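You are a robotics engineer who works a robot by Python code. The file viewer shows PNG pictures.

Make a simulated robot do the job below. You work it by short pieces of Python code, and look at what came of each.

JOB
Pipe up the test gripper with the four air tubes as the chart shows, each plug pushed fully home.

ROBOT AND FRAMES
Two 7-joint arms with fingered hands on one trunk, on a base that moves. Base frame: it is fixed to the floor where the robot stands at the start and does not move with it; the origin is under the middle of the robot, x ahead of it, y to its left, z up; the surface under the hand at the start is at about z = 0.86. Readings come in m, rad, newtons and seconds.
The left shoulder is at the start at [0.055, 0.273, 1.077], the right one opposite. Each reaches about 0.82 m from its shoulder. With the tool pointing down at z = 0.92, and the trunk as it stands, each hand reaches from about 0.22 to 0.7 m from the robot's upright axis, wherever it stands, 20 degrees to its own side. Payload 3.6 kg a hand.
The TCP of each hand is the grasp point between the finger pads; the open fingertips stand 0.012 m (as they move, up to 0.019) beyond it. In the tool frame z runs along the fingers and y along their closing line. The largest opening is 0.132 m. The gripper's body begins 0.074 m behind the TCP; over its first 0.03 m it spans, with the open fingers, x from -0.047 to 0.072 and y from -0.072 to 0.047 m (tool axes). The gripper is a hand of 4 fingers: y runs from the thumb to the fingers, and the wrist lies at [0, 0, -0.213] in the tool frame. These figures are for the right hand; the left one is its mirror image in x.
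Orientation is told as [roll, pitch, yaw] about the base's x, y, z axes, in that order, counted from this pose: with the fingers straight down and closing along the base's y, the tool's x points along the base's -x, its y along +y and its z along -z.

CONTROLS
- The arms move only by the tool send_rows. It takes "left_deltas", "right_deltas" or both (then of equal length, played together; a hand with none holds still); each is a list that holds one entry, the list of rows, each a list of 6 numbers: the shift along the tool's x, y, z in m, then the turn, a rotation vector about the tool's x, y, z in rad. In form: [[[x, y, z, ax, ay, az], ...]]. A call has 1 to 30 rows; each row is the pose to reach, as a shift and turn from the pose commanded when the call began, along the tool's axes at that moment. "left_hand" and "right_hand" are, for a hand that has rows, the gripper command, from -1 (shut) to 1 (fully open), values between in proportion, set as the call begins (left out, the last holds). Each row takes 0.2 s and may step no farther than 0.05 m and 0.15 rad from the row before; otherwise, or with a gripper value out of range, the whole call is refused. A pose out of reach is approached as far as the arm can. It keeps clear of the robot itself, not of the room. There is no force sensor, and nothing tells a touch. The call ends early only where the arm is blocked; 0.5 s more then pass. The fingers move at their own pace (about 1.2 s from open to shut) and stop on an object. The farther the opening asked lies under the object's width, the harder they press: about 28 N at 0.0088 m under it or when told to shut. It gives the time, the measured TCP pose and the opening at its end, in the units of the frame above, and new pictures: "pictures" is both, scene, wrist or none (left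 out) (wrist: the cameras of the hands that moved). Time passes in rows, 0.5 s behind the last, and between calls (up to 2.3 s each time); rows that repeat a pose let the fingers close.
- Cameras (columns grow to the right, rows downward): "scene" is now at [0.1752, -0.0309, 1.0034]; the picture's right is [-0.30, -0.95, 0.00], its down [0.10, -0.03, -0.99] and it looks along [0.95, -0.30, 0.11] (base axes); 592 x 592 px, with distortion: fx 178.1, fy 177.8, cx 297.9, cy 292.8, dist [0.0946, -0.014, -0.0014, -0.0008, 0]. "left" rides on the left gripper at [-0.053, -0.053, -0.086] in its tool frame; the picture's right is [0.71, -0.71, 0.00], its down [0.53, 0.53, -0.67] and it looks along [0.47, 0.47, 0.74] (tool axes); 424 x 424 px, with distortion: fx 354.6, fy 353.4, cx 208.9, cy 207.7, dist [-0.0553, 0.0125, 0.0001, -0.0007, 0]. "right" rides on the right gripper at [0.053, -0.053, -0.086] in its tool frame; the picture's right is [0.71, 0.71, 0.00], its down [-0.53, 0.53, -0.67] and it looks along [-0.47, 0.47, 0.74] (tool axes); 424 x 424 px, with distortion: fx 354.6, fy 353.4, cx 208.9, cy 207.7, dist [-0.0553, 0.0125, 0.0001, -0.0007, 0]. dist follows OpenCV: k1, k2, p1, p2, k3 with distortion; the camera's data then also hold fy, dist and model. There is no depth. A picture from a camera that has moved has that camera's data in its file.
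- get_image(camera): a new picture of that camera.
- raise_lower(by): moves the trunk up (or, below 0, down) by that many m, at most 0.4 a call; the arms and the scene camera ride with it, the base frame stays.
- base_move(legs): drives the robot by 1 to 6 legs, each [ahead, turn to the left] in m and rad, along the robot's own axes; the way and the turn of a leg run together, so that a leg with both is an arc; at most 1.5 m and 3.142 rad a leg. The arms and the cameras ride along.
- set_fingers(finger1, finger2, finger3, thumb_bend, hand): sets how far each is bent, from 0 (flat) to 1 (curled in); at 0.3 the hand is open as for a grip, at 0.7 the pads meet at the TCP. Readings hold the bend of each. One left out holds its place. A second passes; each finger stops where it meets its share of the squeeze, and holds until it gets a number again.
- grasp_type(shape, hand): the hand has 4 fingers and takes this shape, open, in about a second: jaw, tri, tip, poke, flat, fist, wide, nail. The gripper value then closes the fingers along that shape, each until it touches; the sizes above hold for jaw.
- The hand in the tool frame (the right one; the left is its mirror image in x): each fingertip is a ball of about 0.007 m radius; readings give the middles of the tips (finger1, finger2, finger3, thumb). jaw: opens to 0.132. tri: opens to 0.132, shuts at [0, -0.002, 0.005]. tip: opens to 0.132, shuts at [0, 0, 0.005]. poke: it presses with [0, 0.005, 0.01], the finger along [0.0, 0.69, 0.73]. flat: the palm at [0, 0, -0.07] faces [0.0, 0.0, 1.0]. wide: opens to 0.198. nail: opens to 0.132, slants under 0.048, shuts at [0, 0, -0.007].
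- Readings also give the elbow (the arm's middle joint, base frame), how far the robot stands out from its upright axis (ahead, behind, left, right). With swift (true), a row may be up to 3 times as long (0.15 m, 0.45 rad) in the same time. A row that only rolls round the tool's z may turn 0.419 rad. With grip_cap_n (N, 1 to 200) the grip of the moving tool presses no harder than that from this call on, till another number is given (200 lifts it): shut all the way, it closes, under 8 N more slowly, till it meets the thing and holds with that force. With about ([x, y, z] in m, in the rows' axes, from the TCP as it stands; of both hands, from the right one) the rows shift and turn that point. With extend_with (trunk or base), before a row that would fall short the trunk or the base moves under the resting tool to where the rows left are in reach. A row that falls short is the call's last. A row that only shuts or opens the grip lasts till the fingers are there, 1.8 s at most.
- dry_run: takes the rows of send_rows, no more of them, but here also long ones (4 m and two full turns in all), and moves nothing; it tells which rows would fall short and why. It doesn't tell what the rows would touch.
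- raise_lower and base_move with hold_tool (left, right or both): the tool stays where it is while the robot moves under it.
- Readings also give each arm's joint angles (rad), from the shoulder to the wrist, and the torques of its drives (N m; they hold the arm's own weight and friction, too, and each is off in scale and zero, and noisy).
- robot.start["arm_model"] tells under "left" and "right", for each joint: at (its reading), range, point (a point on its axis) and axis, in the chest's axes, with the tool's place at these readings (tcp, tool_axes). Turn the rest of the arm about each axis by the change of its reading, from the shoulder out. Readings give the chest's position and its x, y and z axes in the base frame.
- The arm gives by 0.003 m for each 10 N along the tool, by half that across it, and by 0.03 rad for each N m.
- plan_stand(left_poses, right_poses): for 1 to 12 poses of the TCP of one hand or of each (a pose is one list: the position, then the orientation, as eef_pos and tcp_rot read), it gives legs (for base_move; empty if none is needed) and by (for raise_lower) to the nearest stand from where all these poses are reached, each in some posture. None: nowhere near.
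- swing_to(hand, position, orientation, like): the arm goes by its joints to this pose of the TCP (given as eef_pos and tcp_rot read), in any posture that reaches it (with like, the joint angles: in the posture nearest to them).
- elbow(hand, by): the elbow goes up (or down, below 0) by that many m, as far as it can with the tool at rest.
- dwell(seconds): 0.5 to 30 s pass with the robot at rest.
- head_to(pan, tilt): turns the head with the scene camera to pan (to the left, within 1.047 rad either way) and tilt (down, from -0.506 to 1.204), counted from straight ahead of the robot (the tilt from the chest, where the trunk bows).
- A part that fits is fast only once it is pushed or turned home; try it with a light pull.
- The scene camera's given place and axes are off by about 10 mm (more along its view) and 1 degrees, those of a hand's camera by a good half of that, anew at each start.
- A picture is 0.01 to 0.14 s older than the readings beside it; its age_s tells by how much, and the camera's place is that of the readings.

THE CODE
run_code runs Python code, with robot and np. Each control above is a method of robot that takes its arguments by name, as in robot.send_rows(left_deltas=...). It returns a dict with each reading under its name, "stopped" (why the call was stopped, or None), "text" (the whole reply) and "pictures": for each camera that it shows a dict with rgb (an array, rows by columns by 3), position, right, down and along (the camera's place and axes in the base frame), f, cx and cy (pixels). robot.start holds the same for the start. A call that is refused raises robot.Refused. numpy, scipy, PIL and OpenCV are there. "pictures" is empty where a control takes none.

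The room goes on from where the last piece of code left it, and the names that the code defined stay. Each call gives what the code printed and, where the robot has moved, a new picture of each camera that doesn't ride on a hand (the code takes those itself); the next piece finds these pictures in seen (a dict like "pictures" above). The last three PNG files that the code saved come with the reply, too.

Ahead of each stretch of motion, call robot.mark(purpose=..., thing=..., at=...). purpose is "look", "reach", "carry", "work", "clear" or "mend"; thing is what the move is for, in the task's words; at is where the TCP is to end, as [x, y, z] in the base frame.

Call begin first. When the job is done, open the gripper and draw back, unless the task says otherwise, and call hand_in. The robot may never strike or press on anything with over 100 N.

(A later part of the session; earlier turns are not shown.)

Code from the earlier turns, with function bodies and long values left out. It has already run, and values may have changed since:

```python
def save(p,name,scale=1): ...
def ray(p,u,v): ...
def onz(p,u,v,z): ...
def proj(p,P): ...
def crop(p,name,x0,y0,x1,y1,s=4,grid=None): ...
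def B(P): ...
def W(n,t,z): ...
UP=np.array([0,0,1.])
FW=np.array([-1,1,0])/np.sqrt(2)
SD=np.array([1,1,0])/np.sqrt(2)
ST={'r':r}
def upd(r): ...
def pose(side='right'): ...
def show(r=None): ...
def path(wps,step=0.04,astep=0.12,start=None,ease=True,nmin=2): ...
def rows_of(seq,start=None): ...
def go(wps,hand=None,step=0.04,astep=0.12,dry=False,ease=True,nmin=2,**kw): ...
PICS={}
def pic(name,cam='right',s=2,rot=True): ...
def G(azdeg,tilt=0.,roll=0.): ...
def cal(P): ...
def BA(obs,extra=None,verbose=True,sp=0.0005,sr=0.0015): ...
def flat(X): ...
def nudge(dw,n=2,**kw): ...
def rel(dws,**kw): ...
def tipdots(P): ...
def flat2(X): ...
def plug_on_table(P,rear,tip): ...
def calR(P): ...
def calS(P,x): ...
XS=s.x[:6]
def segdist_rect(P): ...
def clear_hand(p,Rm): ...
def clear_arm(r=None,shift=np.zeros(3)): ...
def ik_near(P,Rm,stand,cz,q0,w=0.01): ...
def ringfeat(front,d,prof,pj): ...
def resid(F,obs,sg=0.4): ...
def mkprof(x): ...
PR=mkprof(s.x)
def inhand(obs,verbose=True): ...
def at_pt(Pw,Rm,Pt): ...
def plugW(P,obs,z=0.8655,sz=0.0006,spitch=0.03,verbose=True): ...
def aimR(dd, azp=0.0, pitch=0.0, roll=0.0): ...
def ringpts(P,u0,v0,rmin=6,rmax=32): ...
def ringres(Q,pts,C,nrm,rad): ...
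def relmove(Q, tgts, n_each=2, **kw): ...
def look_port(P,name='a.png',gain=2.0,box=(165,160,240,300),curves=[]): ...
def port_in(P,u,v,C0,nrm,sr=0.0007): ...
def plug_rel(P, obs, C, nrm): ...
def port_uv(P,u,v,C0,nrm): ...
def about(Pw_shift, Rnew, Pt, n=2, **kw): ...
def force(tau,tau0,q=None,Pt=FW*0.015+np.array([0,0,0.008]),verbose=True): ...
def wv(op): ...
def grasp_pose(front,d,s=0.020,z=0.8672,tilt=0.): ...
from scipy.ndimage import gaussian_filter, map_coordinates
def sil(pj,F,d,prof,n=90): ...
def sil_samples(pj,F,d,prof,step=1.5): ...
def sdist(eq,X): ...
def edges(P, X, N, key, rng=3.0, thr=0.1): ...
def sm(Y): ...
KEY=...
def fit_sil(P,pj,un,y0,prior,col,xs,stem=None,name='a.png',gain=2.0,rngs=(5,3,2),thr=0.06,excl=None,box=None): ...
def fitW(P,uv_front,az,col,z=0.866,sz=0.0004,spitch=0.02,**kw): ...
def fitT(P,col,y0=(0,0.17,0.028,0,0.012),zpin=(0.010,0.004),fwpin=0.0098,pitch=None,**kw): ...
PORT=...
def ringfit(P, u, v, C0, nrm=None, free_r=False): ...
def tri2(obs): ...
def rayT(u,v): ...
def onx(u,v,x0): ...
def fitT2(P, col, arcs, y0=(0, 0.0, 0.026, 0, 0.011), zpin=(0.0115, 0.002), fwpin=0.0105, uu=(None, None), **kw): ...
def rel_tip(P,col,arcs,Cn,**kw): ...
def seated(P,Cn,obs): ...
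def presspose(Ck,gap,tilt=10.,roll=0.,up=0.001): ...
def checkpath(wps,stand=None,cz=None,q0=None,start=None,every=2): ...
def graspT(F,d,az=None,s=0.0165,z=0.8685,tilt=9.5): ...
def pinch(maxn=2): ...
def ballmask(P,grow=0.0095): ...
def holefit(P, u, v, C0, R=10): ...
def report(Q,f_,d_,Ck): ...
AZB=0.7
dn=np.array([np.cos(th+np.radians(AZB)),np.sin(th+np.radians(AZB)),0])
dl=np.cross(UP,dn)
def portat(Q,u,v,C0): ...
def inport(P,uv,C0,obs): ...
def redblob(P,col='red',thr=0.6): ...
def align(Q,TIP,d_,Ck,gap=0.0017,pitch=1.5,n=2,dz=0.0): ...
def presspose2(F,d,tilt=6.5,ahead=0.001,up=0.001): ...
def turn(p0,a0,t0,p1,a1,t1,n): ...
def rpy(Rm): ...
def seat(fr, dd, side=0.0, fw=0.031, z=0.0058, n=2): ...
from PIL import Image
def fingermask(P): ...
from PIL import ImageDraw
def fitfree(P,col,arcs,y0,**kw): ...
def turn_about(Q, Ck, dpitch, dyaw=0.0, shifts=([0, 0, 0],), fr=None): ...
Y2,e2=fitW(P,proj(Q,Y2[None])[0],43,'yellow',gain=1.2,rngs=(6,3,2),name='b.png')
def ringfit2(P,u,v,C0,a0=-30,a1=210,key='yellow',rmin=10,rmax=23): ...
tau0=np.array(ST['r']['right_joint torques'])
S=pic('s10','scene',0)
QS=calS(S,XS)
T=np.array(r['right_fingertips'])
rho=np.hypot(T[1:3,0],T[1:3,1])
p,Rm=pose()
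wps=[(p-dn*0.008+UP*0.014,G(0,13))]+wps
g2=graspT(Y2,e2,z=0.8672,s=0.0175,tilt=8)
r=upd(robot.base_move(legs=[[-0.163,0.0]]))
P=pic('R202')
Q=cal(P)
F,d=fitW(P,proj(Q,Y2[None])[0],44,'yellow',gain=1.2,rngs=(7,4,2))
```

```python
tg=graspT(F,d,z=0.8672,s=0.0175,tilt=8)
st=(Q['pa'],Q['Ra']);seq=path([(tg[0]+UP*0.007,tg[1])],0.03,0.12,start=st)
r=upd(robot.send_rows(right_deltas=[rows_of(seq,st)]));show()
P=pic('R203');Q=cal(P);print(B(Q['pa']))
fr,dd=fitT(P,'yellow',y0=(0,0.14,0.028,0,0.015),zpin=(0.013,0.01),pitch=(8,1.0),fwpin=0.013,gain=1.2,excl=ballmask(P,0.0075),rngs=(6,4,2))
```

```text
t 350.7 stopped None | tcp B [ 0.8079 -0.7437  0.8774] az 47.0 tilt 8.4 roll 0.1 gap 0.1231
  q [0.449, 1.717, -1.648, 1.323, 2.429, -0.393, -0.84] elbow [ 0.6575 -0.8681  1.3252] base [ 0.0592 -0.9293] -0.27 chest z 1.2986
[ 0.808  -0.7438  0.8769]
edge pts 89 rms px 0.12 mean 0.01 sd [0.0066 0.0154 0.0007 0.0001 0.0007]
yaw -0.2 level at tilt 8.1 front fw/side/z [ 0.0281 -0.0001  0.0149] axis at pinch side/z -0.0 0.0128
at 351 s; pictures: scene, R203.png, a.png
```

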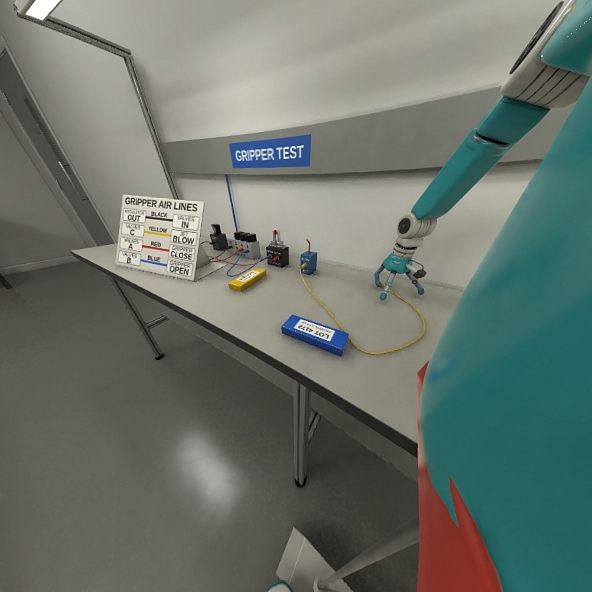

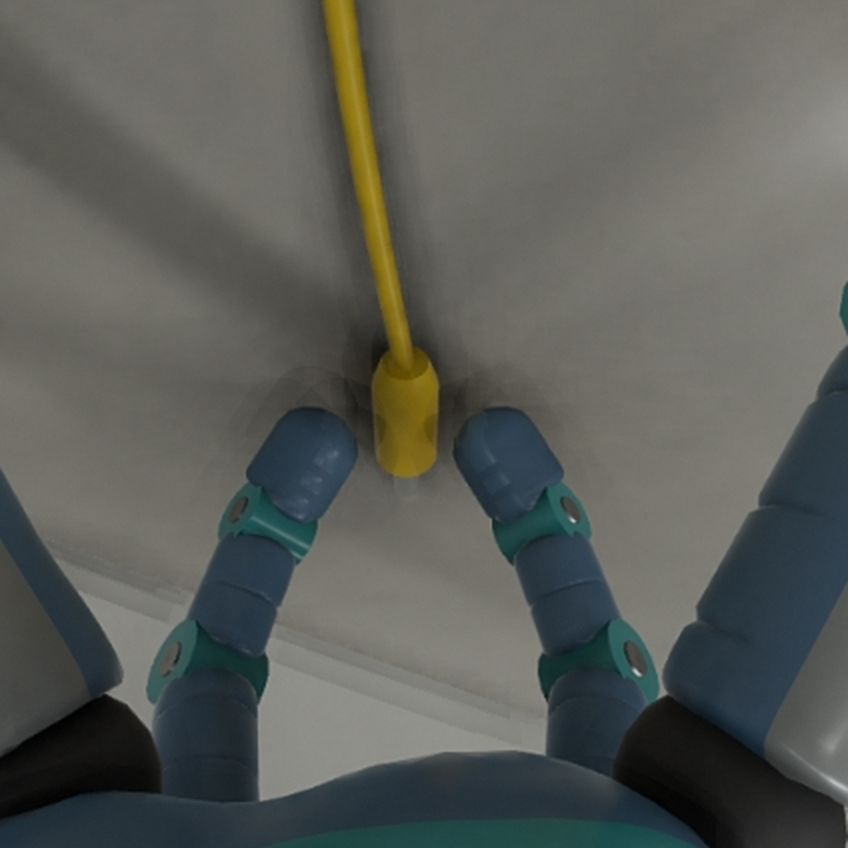

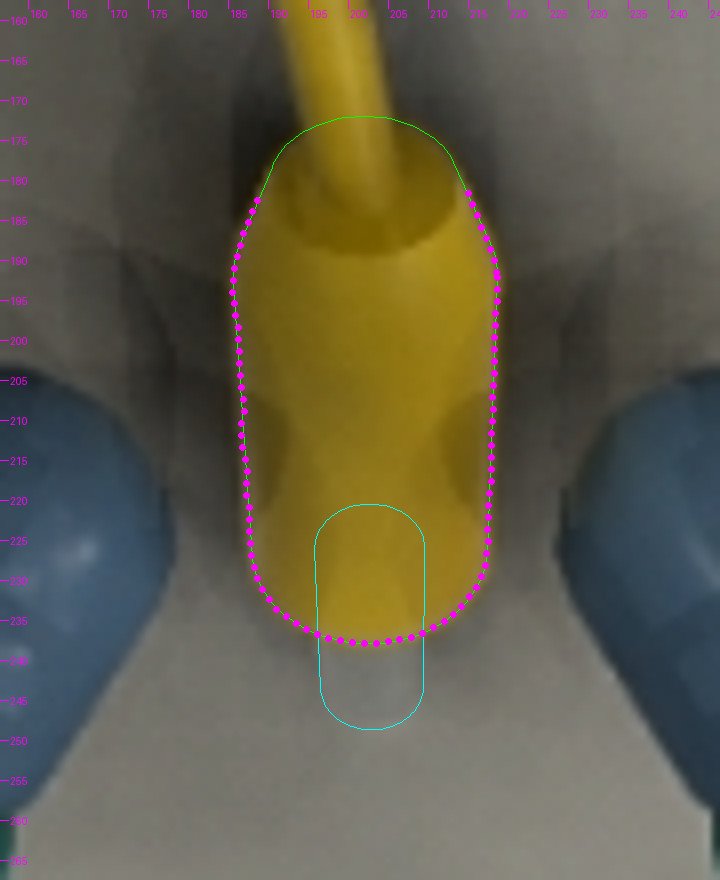

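```python
Rm=pose()[1];pin=fr-dd*(fr@FW-0.013)/(dd@FW)
e=Rm@(FW*(fr@FW-0.0305)+SD*(pin@SD-0.0000)+np.array([0,0,pin[2]-0.0059]));print(B(e)*1e3)
rel([e*[1,1,0.5],e]);cmd=pose()
P=pic('R204',s=0)
fr2,dd2=fitT(P,'yellow',y0=(0,0.14,0.030,0,0.009),zpin=(0.007,0.01),pitch=(8,1.0),fwpin=0.013,gain=1.2,excl=ballmask(P,0.0075),rngs=(6,4,2),name='b.png')
pin=fr2-dd2*(fr2@FW-0.013)/(dd2@FW)
if abs(pin@SD)<0.0012 and pin[2]<0.0078:
    pinch()
    P=pic('R205',s=0);show();look_port(P,gain=1.3)
```

```text
[-0.9243 -1.0334 -7.1587]
t 351.4 stopped None | tcp B [ 0.8075 -0.747   0.8709] az 46.9 tilt 8.4 roll 0.1 gap 0.1231
  q [0.433, 1.702, -1.641, 1.314, 2.44, -0.38, -0.852] elbow [ 0.6555 -0.8704  1.3231] base [ 0.0592 -0.9293] -0.27 chest z 1.2986
edge pts 87 rms px 0.12 mean 0.01 sd [0.0066 0.0167 0.0008 0.0001 0.0006]
yaw -0.2 level at tilt 8.3 front fw/side/z [0.0309 0.0009 0.009 ] axis at pinch side/z 0.001 0.0064
rho [0.0196 0.019 ] z [0.0068 0.007 ] tcp z 0.8736
rho [0.0163 0.0167] z [0.0093 0.0078] tcp z 0.8745
t 353.6 stopped None | tcp B [ 0.8071 -0.7446  0.8745] az 47.0 tilt 8.7 roll 0.3 gap 0.1231
  q [0.433, 1.71, -1.637, 1.319, 2.445, -0.377, -0.855] elbow [ 0.6567 -0.8726  1.3223] base [ 0.0592 -0.9293] -0.27 chest z 1.2999
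at 354 s; pictures: scene, b.png, a.png
```

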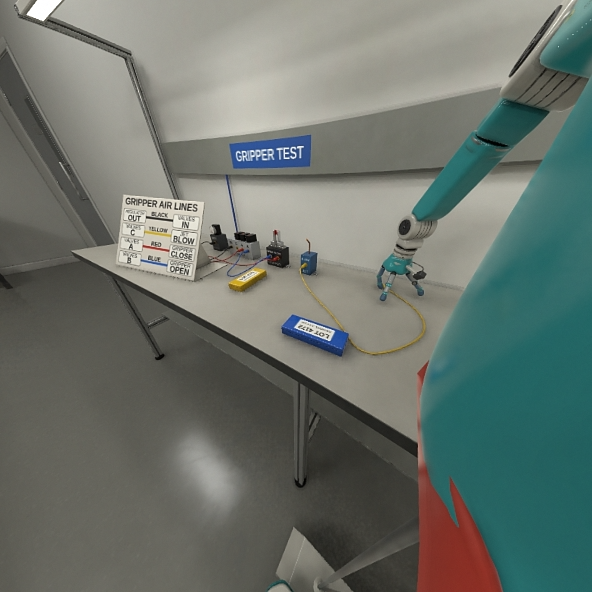

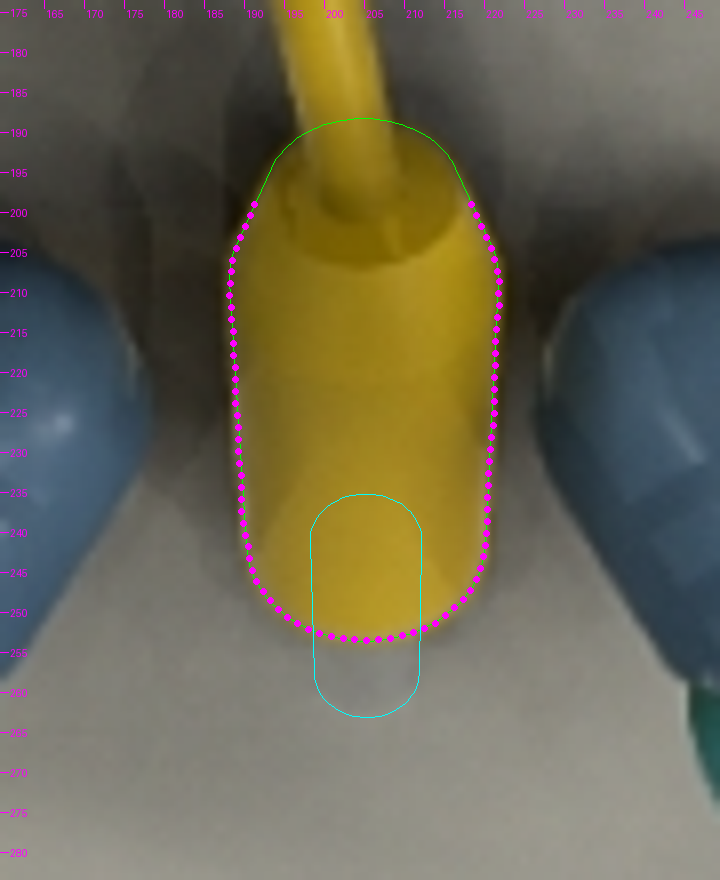

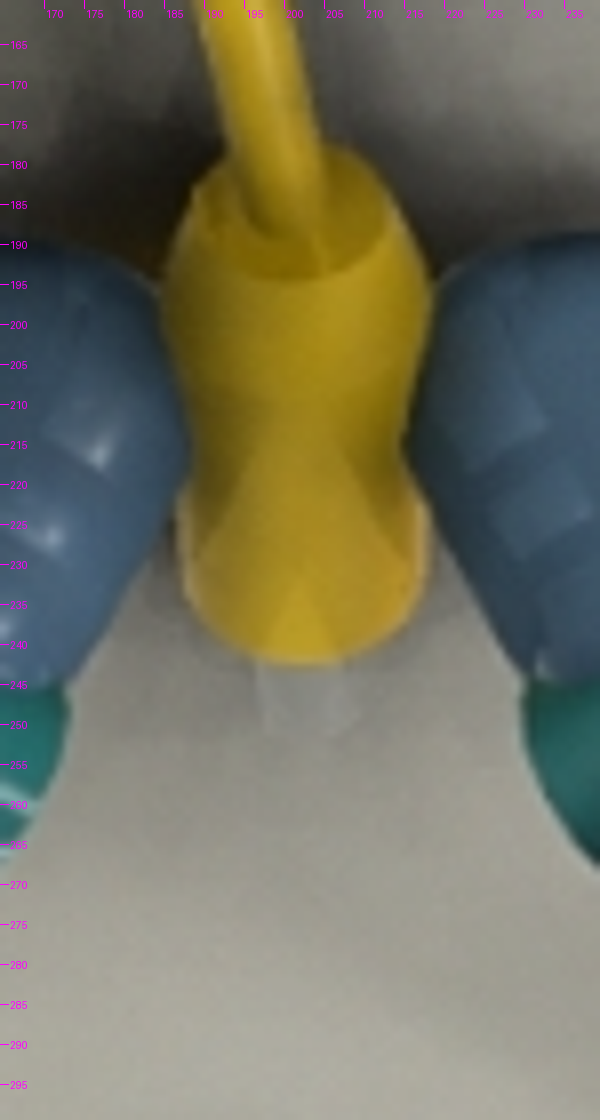

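```python
robot.mark(purpose='carry',thing='yellow tube, second plug to valves C',at=[float(x) for x in W(0.713,-0.009,0.917)])
s1=(cmd[0]+UP*0.014,cmd[1])
seq=[(cmd[0]+UP*0.003,cmd[1]),(cmd[0]+UP*0.006,cmd[1]),s1]+path([(W(0.775,-0.738,0.92),G(34,5)),(W(0.688,-0.725,0.938),G(3,2))],0.035,0.13,start=s1)
r=upd(robot.send_rows(right_deltas=[rows_of(seq,cmd)]));show()
P=pic('R206');look_port(P,'a.png',gain=1.2)
T=np.array(r['right_fingertips']);rho=np.hypot(T[1:3,0],T[1:3,1]);print(rho)
st=np.array(ST['r']['robot x, y, heading']);st2=st.copy();st2[:2]+=0.55*np.array([np.cos(st[2]),np.sin(st[2])]);print(B([st2[0],st2[1],0]))
q=checkpath([(W(0.70,-0.09,0.938),G(0,1)),(W(0.703,-0.025,0.934),G(0,2)),(W(0.712,-0.009,0.917),G(0,4)),(W(0.727,-0.009,0.917),G(0,4))],stand=list(st2),start=(W(0.688,-0.175,0.938),G(3,2)),every=1)
print('deep pinch poses');[print(tl,clear_hand(W(0.72,-0.009,0.908),G(0,tl))) for tl in (6.5,8,10,12,14)]
```

```text
t 356.1 stopped None | tcp B [ 0.6879 -0.7253  0.9362] az 3.3 tilt 1.9 roll -0.1 gap 0.1231
  q [0.688, 1.92, -1.641, 1.848, 1.705, -0.599, 0.744] elbow [ 0.6464 -0.8905  1.3858] base [ 0.0592 -0.9293] -0.27 chest z 1.2999
[0.0161 0.0164]
[ 0.0618 -0.3793  0.    ]
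[ 0.69  -0.163  0.938] az 3 wrist 0.073 forearm 0.086 err 0.0 q [ 0.7   1.89 -1.63  1.81  1.72 -0.62  0.74] elbow [ 0.65 -0.33  1.38]
[ 0.694 -0.138  0.938] az 2 wrist 0.058 forearm 0.071 err 0.0001 q [ 0.73  1.84 -1.61  1.74  1.76 -0.68  0.73] elbow [ 0.65 -0.32  1.37]
[ 0.698 -0.113  0.938] az 1 cam 0.039 forearm 0.06 err 0.0001 q [ 0.76  1.79 -1.58  1.66  1.79 -0.73  0.72] elbow [ 0.65 -0.31  1.36]
[ 0.7   -0.088  0.938] az 0 cam 0.027 forearm 0.053 err 0.0001 q [ 0.79  1.73 -1.56  1.58  1.82 -0.79  0.71] elbow [ 0.65 -0.29  1.35]
[ 0.701 -0.061  0.937] az 0 cam 0.025 forearm 0.048 err 0.0001 q [ 0.82  1.67 -1.55  1.5   1.81 -0.84  0.72] elbow [ 0.65 -0.28  1.34]
[ 0.701 -0.036  0.935] az 0 cam 0.031 forearm 0.049 err 0.0001 q [ 0.85  1.6  -1.54  1.42  1.81 -0.88  0.71] elbow [ 0.64 -0.26  1.32]
[ 0.706 -0.015  0.925] az 0 wrist 0.04 forearm 0.047 err 0.0001 q [ 0.87  1.52 -1.54  1.32  1.8  -0.9   0.7 ] elbow [ 0.64 -0.24  1.31]
[ 0.717 -0.008  0.917] az 0 wrist 0.048 forearm 0.049 err 0.0001 q [ 0.86  1.48 -1.54  1.24  1.81 -0.9   0.67] elbow [ 0.64 -0.23  1.3 ]
[ 0.727 -0.009  0.917] az 0 wrist 0.057 forearm 0.056 err 0.0001 q [ 0.85  1.47 -1.53  1.19  1.83 -0.9   0.62] elbow [ 0.64 -0.23  1.3 ]
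deep pinch poses
6.5 {'wrist': 0.041, 'neck': 0.075, 'palm': 0.101, 'cam': 0.063, 'f1': 0.152, 'th': 0.128}
8 {'wrist': 0.035, 'neck': 0.072, 'palm': 0.098, 'cam': 0.062, 'f1': 0.153, 'th': 0.129}
10 {'wrist': 0.028, 'neck': 0.068, 'palm': 0.096, 'cam': 0.062, 'f1': 0.154, 'th': 0.13}
12 {'wrist': 0.021, 'neck': 0.064, 'palm': 0.093, 'cam': 0.061, 'f1': 0.155, 'th': 0.132}
14 {'wrist': 0.014, 'neck': 0.06, 'palm': 0.091, 'cam': 0.061, 'f1': 0.157, 'th': 0.133}
at 356 s; pictures: scene, R206.png, a.png
```

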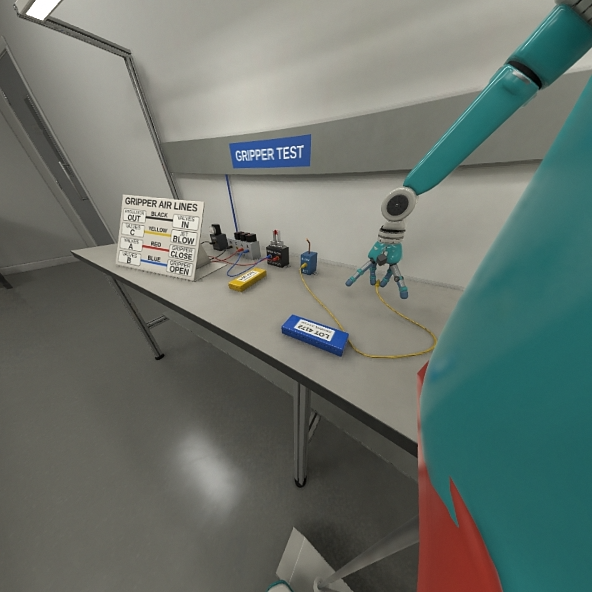

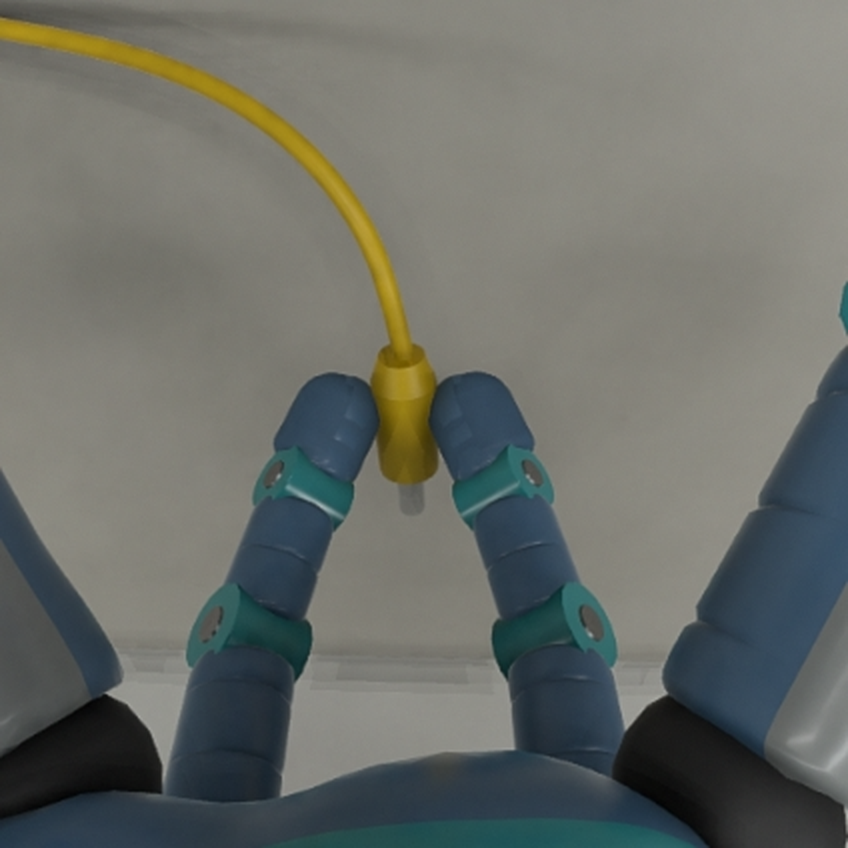

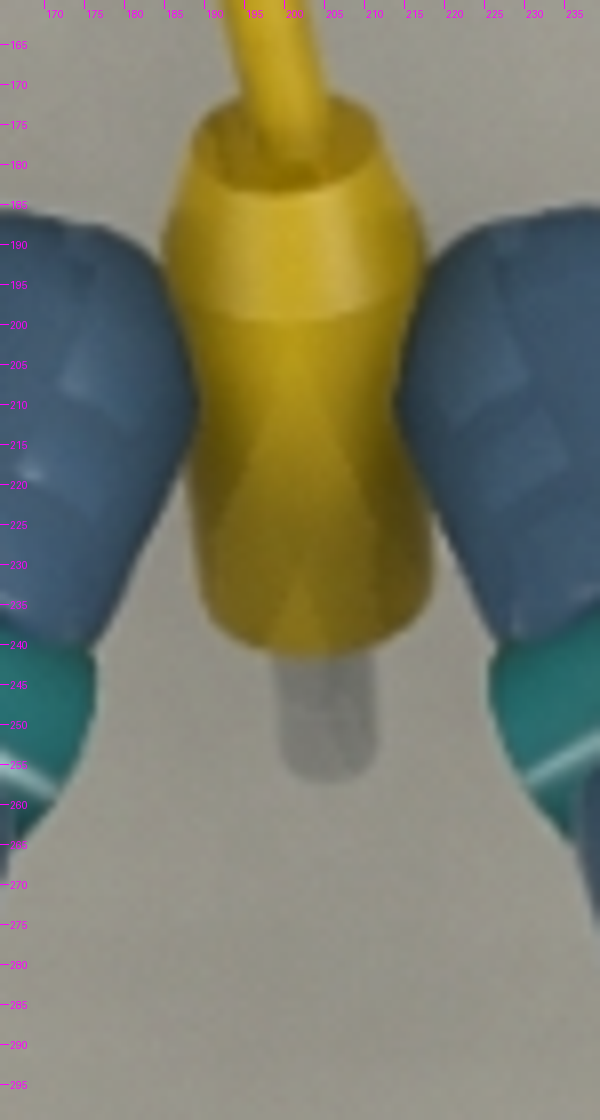

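```python
pinch(1)
P=pic('R207',s=0);look_port(P,'b.png',gain=1.2)
T=np.array(ST['r']['right_fingertips']);rho=np.hypot(T[1:3,0],T[1:3,1])
if rho.sum()>0.0275:
    r=upd(robot.base_move(legs=[[0.545,0.0]]));show()
    P=pic('R208');look_port(P,gain=1.2)
    T=np.array(r['right_fingertips']);print(np.hypot(T[1:3,0],T[1:3,1]))
```

```text
rho [0.0148 0.0149] z [0.009  0.0088] tcp z 0.9358
t 360.8 stopped None | tcp B [ 0.6865 -0.1738  0.9365] az 3.7 tilt 1.9 roll -0.2 gap 0.1231
  q [0.688, 1.918, -1.639, 1.847, 1.707, -0.6, 0.74] elbow [ 0.6447 -0.3411  1.3859] base [ 0.0596 -0.3823] 0.07 chest z 1.2993
[0.0148 0.0149]
at 361 s; pictures: scene, b.png, R208.png, a.png
```

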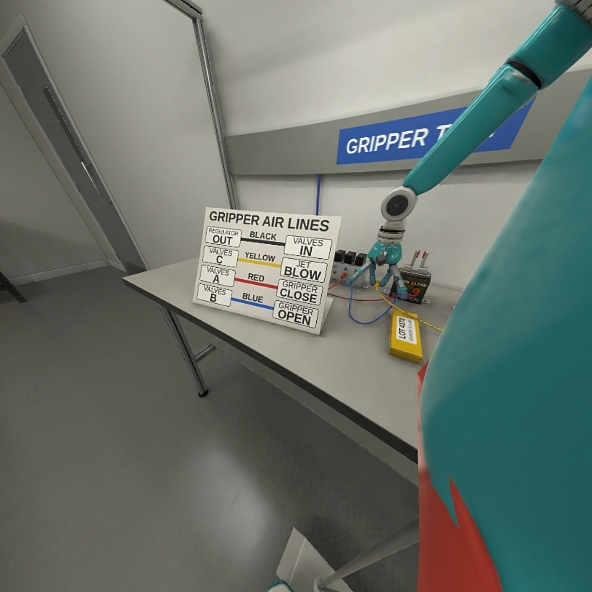

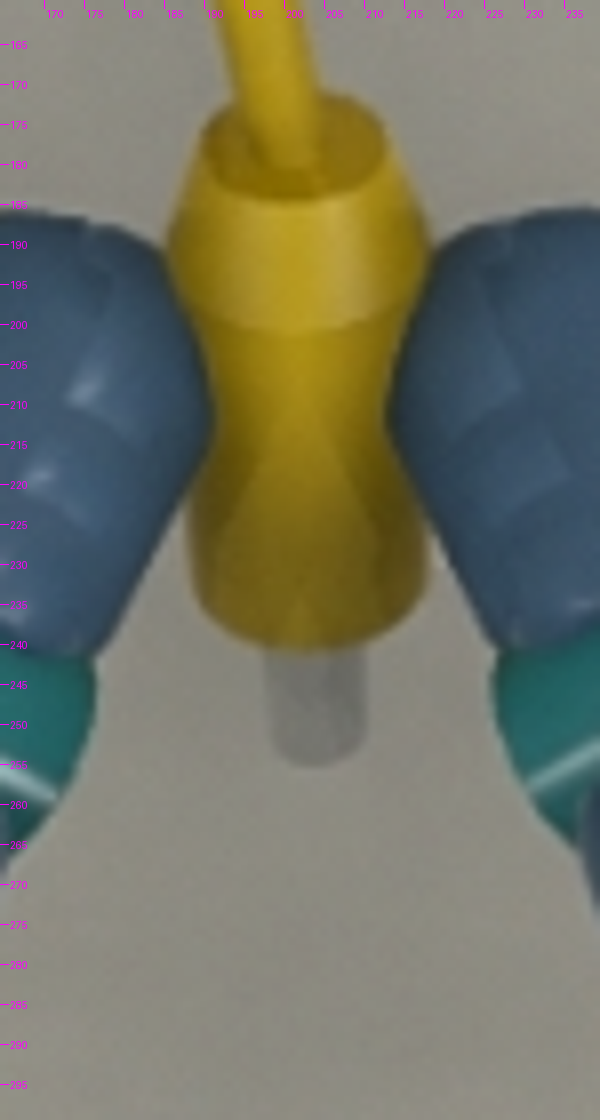

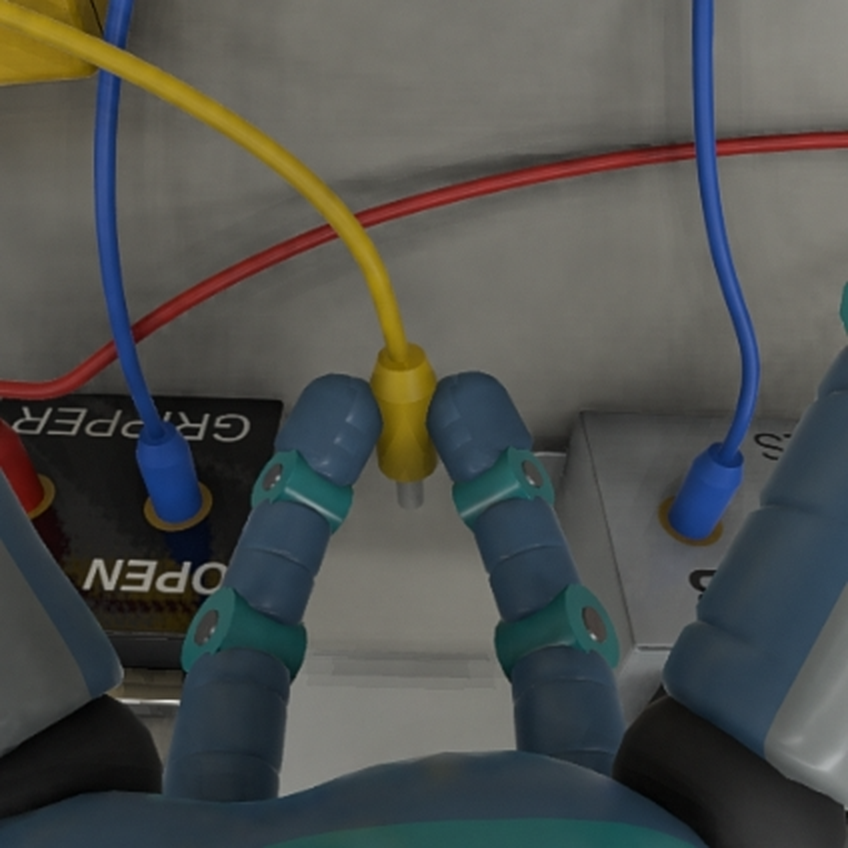

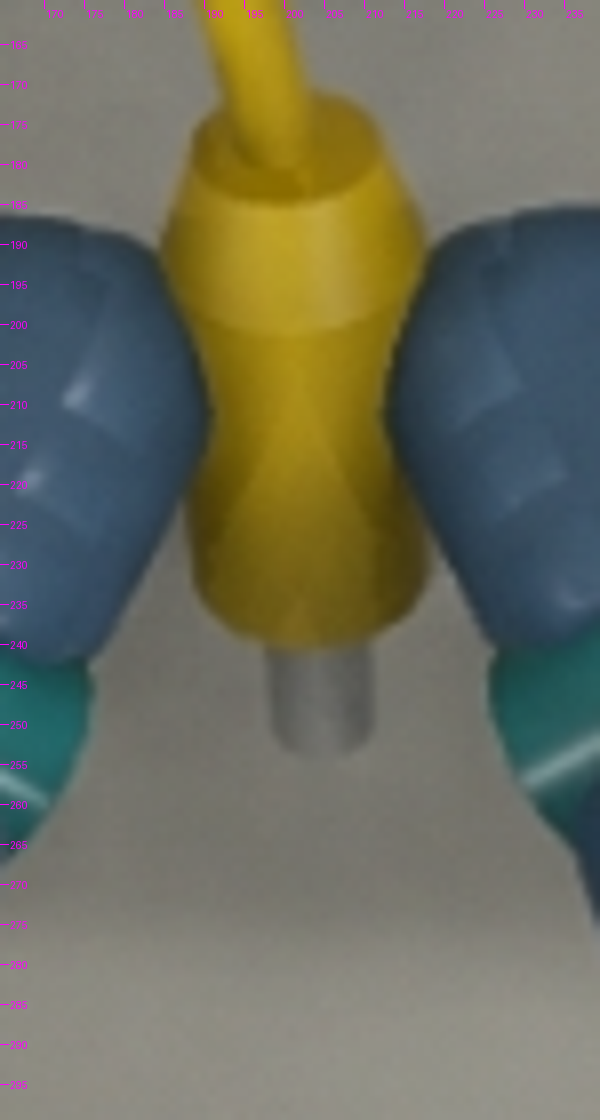

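```python
f_,d_=fitT2(P,'yellow',(185.2,201.3,240.5,254.2),y0=(0.04,0.03,0.028,0,0.014),zpin=(0.0135,0.002),uu=(197.7,211.3),excl=ballmask(P,0.0075),gain=1.2,name='b.png')
Q=cal(P);Cb,rb,uvb=ringfit2(P,346,260,PORT['B'],a0=40,a1=220);print('B ring',B(Cb),rb)
TIP=f_+d_*PR[3][0];Rm=aimR(d_,AZB,1.5);print(B(PORT['C']))
tg=at_pt(PORT['C']-dn*0.009+UP*0.0005,Rm,TIP);print(B(tg[0]))
wps=[(W(0.699,-0.11,0.938),G(0,0.5)),(W(0.702,-0.035,0.935),G(0,1)),(tg[0]-dn*0.004+UP*0.007-dl*0.003,Rm),tg]
checkpath(wps,every=2)
go(wps,step=0.035)
P=pic('R209');look_port(P,gain=1.4)
T=np.array(ST['r']['right_fingertips']);print(np.hypot(T[1:3,0],T[1:3,1]))
```

```text
edge pts 38 rms px 0.14 mean -0.0 sd [0.0052 0.0133 0.0007 0.0001 0.0006]
yaw 1.7 level at tilt 1.0 front fw/side/z [0.0287 0.0002 0.0134] axis at pinch side/z -0.0003 0.0131 arc res [ 0.4  0.1  0.   1.   1.  -0.2]
B ring [ 0.758  -0.0907  0.9039] 0.008786814266860371
hand az -1.0 tilt 2.5
[ 0.7567 -0.009   0.9035]
[ 0.7056 -0.009   0.9159]
[ 0.69  -0.161  0.937] az 3 wrist 0.071 forearm 0.084 err 0.0001 q [ 0.7   1.89 -1.63  1.8   1.75 -0.63  0.71] elbow [ 0.64 -0.33  1.38]
[ 0.699 -0.109  0.938] az 0 cam 0.037 forearm 0.061 err 0.0001 q [ 0.76  1.78 -1.58  1.62  1.84 -0.75  0.69] elbow [ 0.65 -0.31  1.36]
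[ 0.702 -0.055  0.937] az 0 cam 0.028 forearm 0.052 err 0.0001 q [ 0.83  1.65 -1.55  1.46  1.85 -0.85  0.68] elbow [ 0.64 -0.27  1.33]
[ 0.701 -0.012  0.923] az -1 wrist 0.038 forearm 0.044 err 0.0001 q [ 0.87  1.51 -1.54  1.3   1.82 -0.9   0.71] elbow [ 0.63 -0.24  1.31]
[ 0.706 -0.009  0.916] az -1 wrist 0.042 forearm 0.044 err 0.0001 q [ 0.86  1.48 -1.54  1.25  1.84 -0.9   0.68] elbow [ 0.63 -0.23  1.3 ]
t 362.6 stopped None | tcp B [ 0.7054 -0.0087  0.9149] az -1.1 tilt 2.7 roll 0.3 gap 0.1231
  q [0.829, 1.487, -1.485, 1.262, 1.805, -0.909, 0.703] elbow [ 0.6365 -0.2355  1.2979] base [ 0.0596 -0.3823] 0.07 chest z 1.2996
[0.0152 0.0149]
at 363 s; pictures: scene, b.png, R209.png, a.png
```

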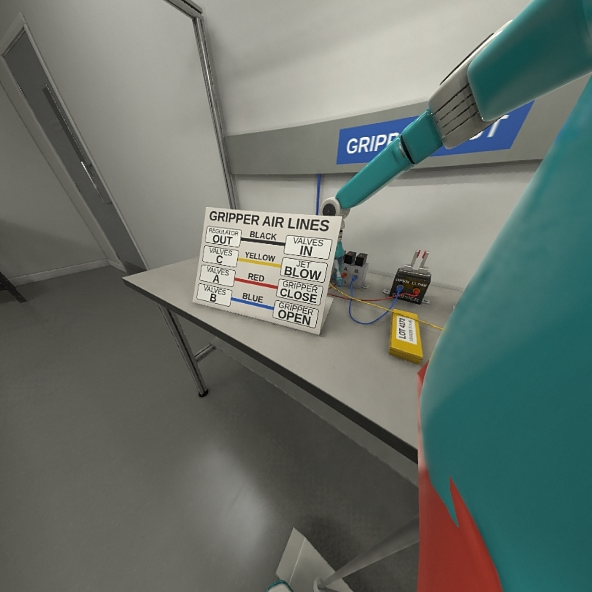

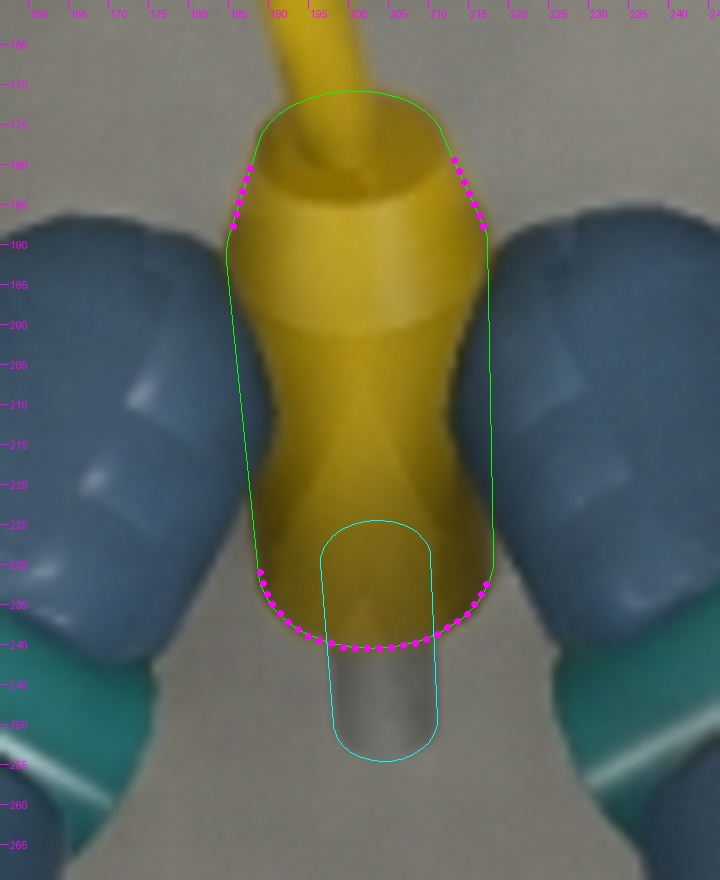

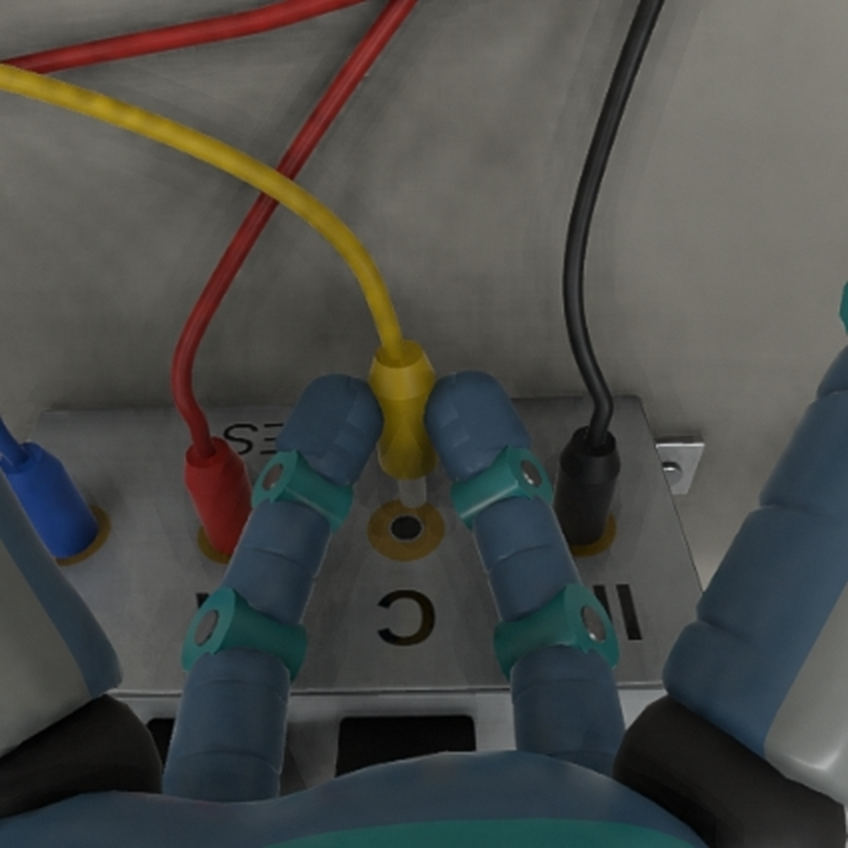

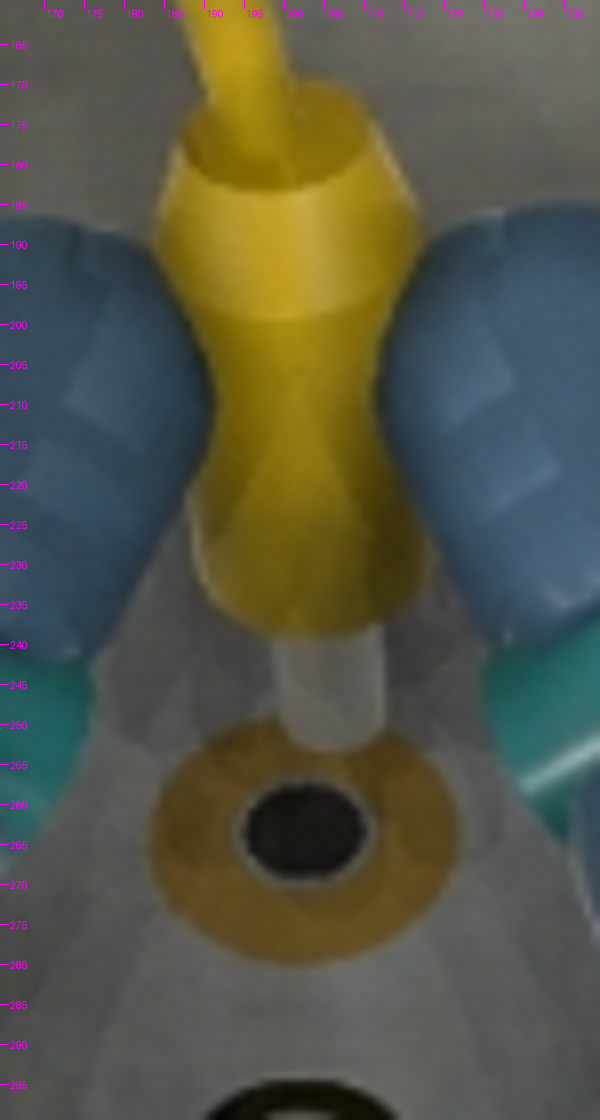

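```python
Q=cal(P);C0=PORT['C']
Ch,rh=holefit(P,202.6,263.3,C0);print('hole',B(Ch),rh,proj(Q,Ch[None]))
Cr,rr_,uv=ringfit2(P,202.6,264,C0);print('ring',B(Cr),rr_,uv)
o=ray(Q,203,263)[0]
print('depth by hole',B(o+(Ch-o)*0.003325/rh),'by ring',B(o+(Cr-o)*0.00874/rr_),'foot',B(onz(Q,120,203,0.8603)),B(onz(Q,280,199.3,0.8603)))
f_,d_=fitT2(P,'yellow',(183.3,199.5,239.3,253.6),y0=(0.06,0.02,0.028,0,0.014),zpin=(0.0138,0.002),uu=(199,212.7),excl=ballmask(P,0.0075),gain=1.2)
TIP=report(Q,f_,d_,Ch)
print('blue 1 for comparison: foot',B(onz(cal(PICS['R149']),290,198,0.8603)))
```

```text
hole [ 0.7567 -0.0095  0.9044] 0.003292250324072206 [[202.5776 263.3936]]
ring [ 0.7567 -0.0096  0.9046] 0.008727596049866851 [202.4641 263.7329]
depth by hole [ 0.758  -0.0095  0.9035] by ring [ 0.7569 -0.0096  0.9045] foot [ 0.7597 -0.055   0.8603] [0.7595 0.0327 0.8603]
edge pts 40 rms px 0.12 mean 0.01 sd [0.005  0.0121 0.0007 0.0001 0.0006]
yaw 3.3 level at tilt 0.4 front fw/side/z [0.0281 0.0005 0.0135] axis at pinch side/z -0.0005 0.0134 arc res [ 0.2  0.  -0.1  0.4  1.2 -0.1]
tcp [ 0.7061 -0.0082  0.915 ] port [ 0.7567 -0.0095  0.9044] | tip-port fwd/left/up mm [-9.1  1.9 -1.1] plug yaw 2.3 pitch 2.2
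blue 1 for comparison: foot [ 0.7604 -0.0417  0.8603]
at 363 s; pictures: a.png
```

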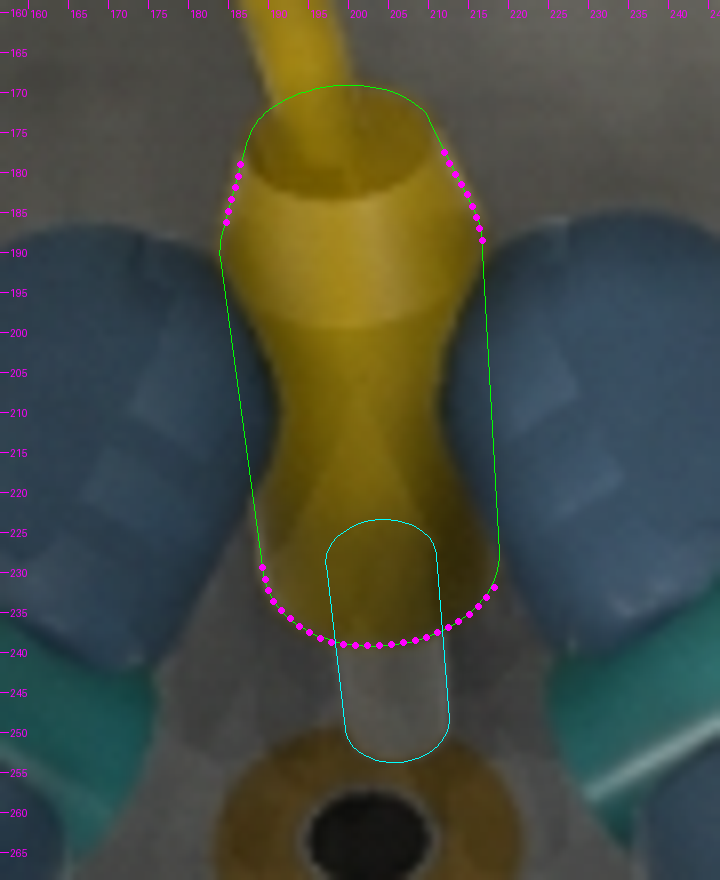

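```python
Ck=portat(Q,202.6,263.4,W(0.7573,-0.0095,0.904));TIP=report(Q,f_,d_,Ck)
tg=align(Q,TIP,d_,Ck,gap=0.0024,pitch=1.8,dz=0.0005)
P=pic('R210',s=0);look_port(P,gain=1.6,box=(170,200,240,290))
tau0=np.array(ST['r']['right_joint torques'])
```

```text
tcp [ 0.7061 -0.0082  0.915 ] port [ 0.7573 -0.0095  0.904 ] | tip-port fwd/left/up mm [-9.7  2.  -0.7] plug yaw 2.3 pitch 2.2
t 364.7 stopped None | tcp B [ 0.7135 -0.0091  0.9169] az -2.4 tilt 2.3 roll -0.2 gap 0.1231
  q [0.826, 1.485, -1.478, 1.23, 1.827, -0.925, 0.689] elbow [ 0.6391 -0.2388  1.2969] base [ 0.0596 -0.3823] 0.07 chest z 1.2996
at 365 s; pictures: scene, a.png
```

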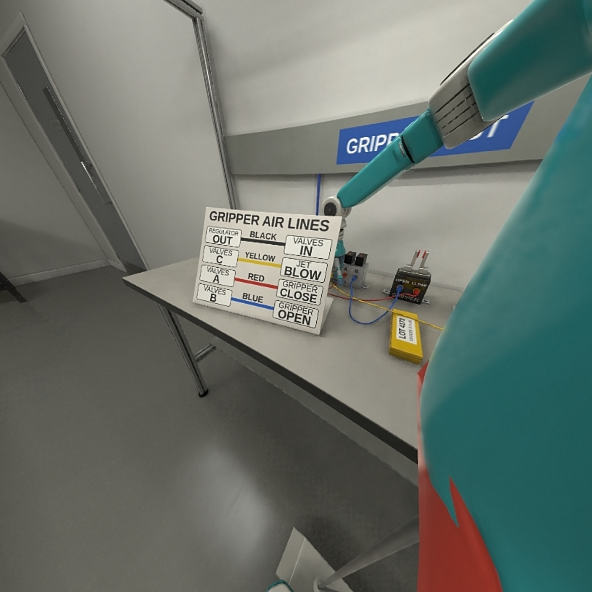

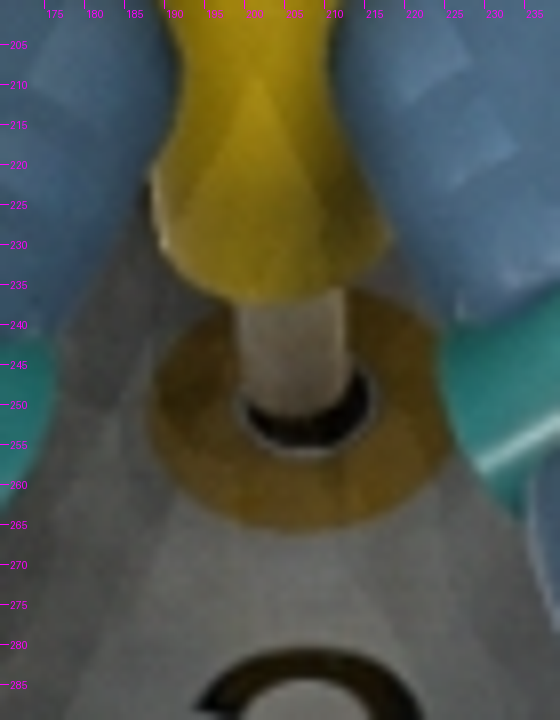

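```python
save(P,'b.png',2);look_port(P,'c.png',gain=1.4,box=(165,160,240,270))
Q=cal(P)
Cr,rr_,uv=ringfit2(P,207.6,250.5,Ck,a0=10,a1=200);print('ring',B(Cr),rr_,uv,'foot',B(onz(Q,120,190,0.8603)))
```

```text
ring [ 0.7573 -0.009   0.9033] 0.008834340380068705 [207.7704 249.9232] foot [ 0.7572 -0.0561  0.8603]
at 365 s; pictures: b.png, c.png
```

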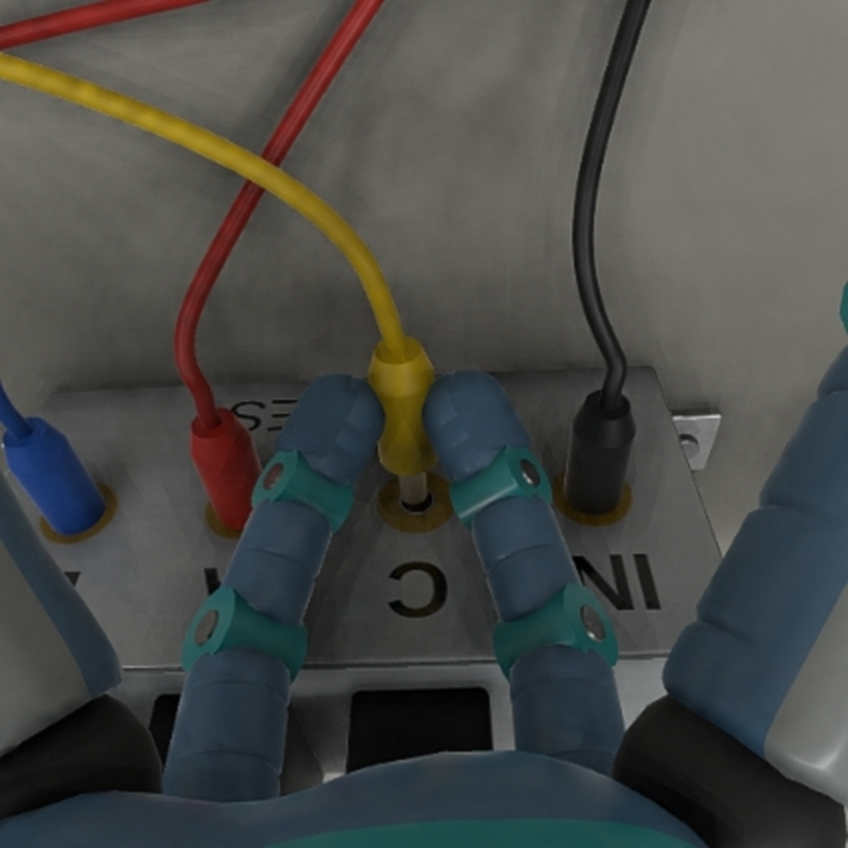

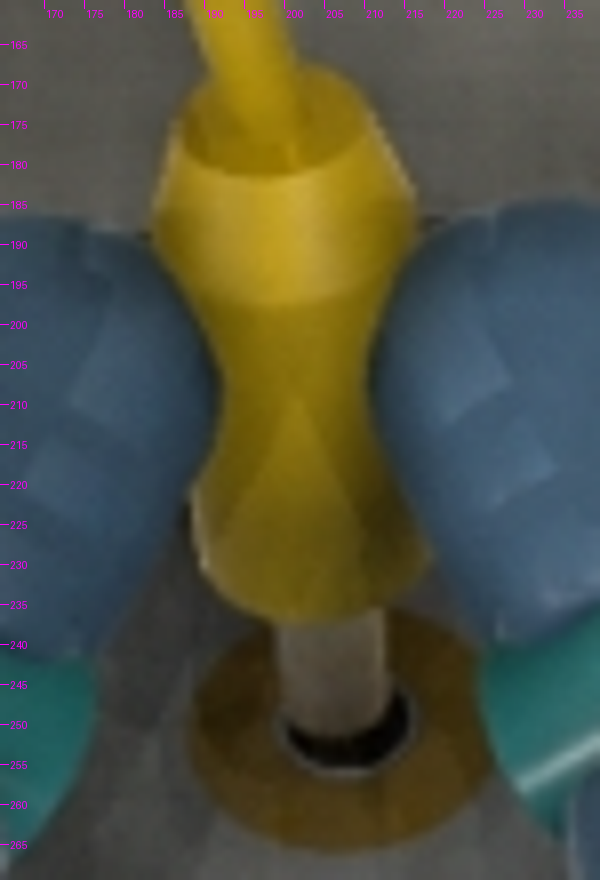

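```python
rr=robot.get_image(camera='right');print(rr['taken'],rr['text'][:300])
P=pic('R211',s=0);look_port(P,'a.png',gain=1.4,box=(165,160,240,270))
def fgap(P):
    Y=KEY['yellow'](np.asarray(P['rgb']).astype(float));w=[]
    for v in range(200,218):
        row=Y[v,185:220];x=np.arange(0,34,0.1);y=np.interp(x,np.arange(35),row);w.append((y>0.3).sum()*0.1)
    return round(min(w),1)
print([(k,fgap(PICS[k])) for k in ['R187','R189','R190','R193','R194','R206','R207','R208','R209','R210','R211']])
```

```text
taken
[('R187', np.float64(21.2)), ('R189', np.float64(21.3)), ('R190', np.float64(20.4)), ('R193', np.float64(20.1)), ('R194', np.float64(19.0)), ('R206', np.float64(25.0)), ('R207', np.float64(22.2)), ('R208', np.float64(22.4)), ('R209', np.float64(20.4)), ('R210', np.float64(18.7)), ('R211', np.float64(18.8))]
at 365 s; pictures: a.png
```

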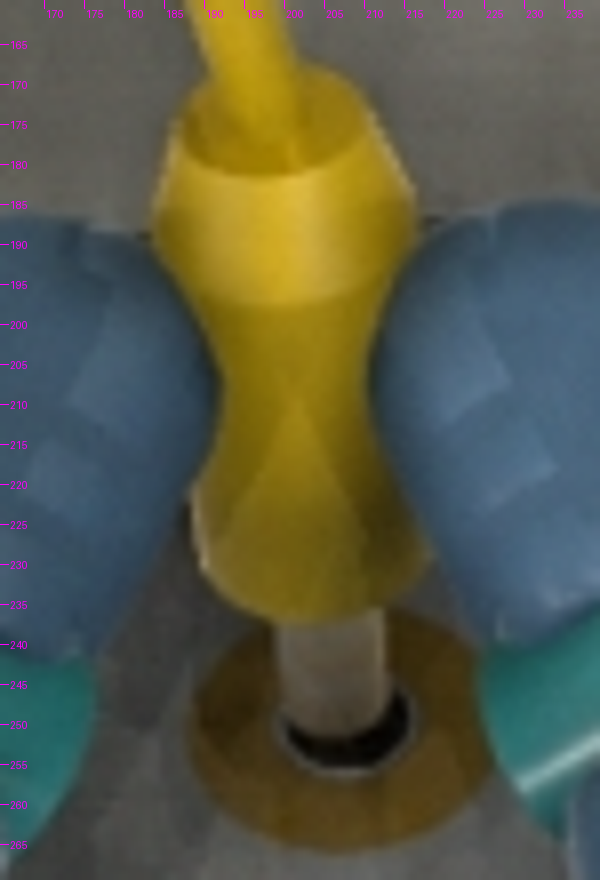

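```python
def vedge(P,u,v0,sign,hw=3,rng=4):
    Y=np.asarray(P['rgb']).astype(float).mean(2)[:,int(u)-hw:int(u)+hw+1].mean(1)
    vv=np.arange(v0-rng,v0+rng,0.05);y=map_coordinates(gaussian_filter(Y,0.6),[vv],order=3)
    if sign==0: return vv[np.argmin(y)]
    g=sign*np.gradient(y);return vv[np.argmax(g)]
ims=[]
for k in ['R150','R151','R209','R210']:
    a=np.clip(np.asarray(PICS[k]['rgb']).astype(float)*1.7,0,255).astype(np.uint8)
    im=Image.fromarray(a[160:360,90:330]).resize((720,600),Image.BICUBIC);dr=ImageDraw.Draw(im);dr.text((3,3),k,fill=(255,255,0))
    for y in range(170,360,10): dr.line([0,(y-160+.5)*3,6,(y-160+.5)*3],fill=(255,0,255));dr.text((8,(y-160+.5)*3-5),str(y),fill=(255,0,255))
    for x in range(100,330,20): dr.line([(x-90+.5)*3,0,(x-90+.5)*3,6],fill=(255,0,255));dr.text(((x-90+.5)*3,8),str(x),fill=(255,0,255))
    ims.append(im)
Wd=Image.new('RGB',(1440,1200))
for i,im in enumerate(ims): Wd.paste(im,((i%2)*720,(i//2)*600))
Wd.save('a.png')
```

```text
at 365 s; pictures: a.png
```

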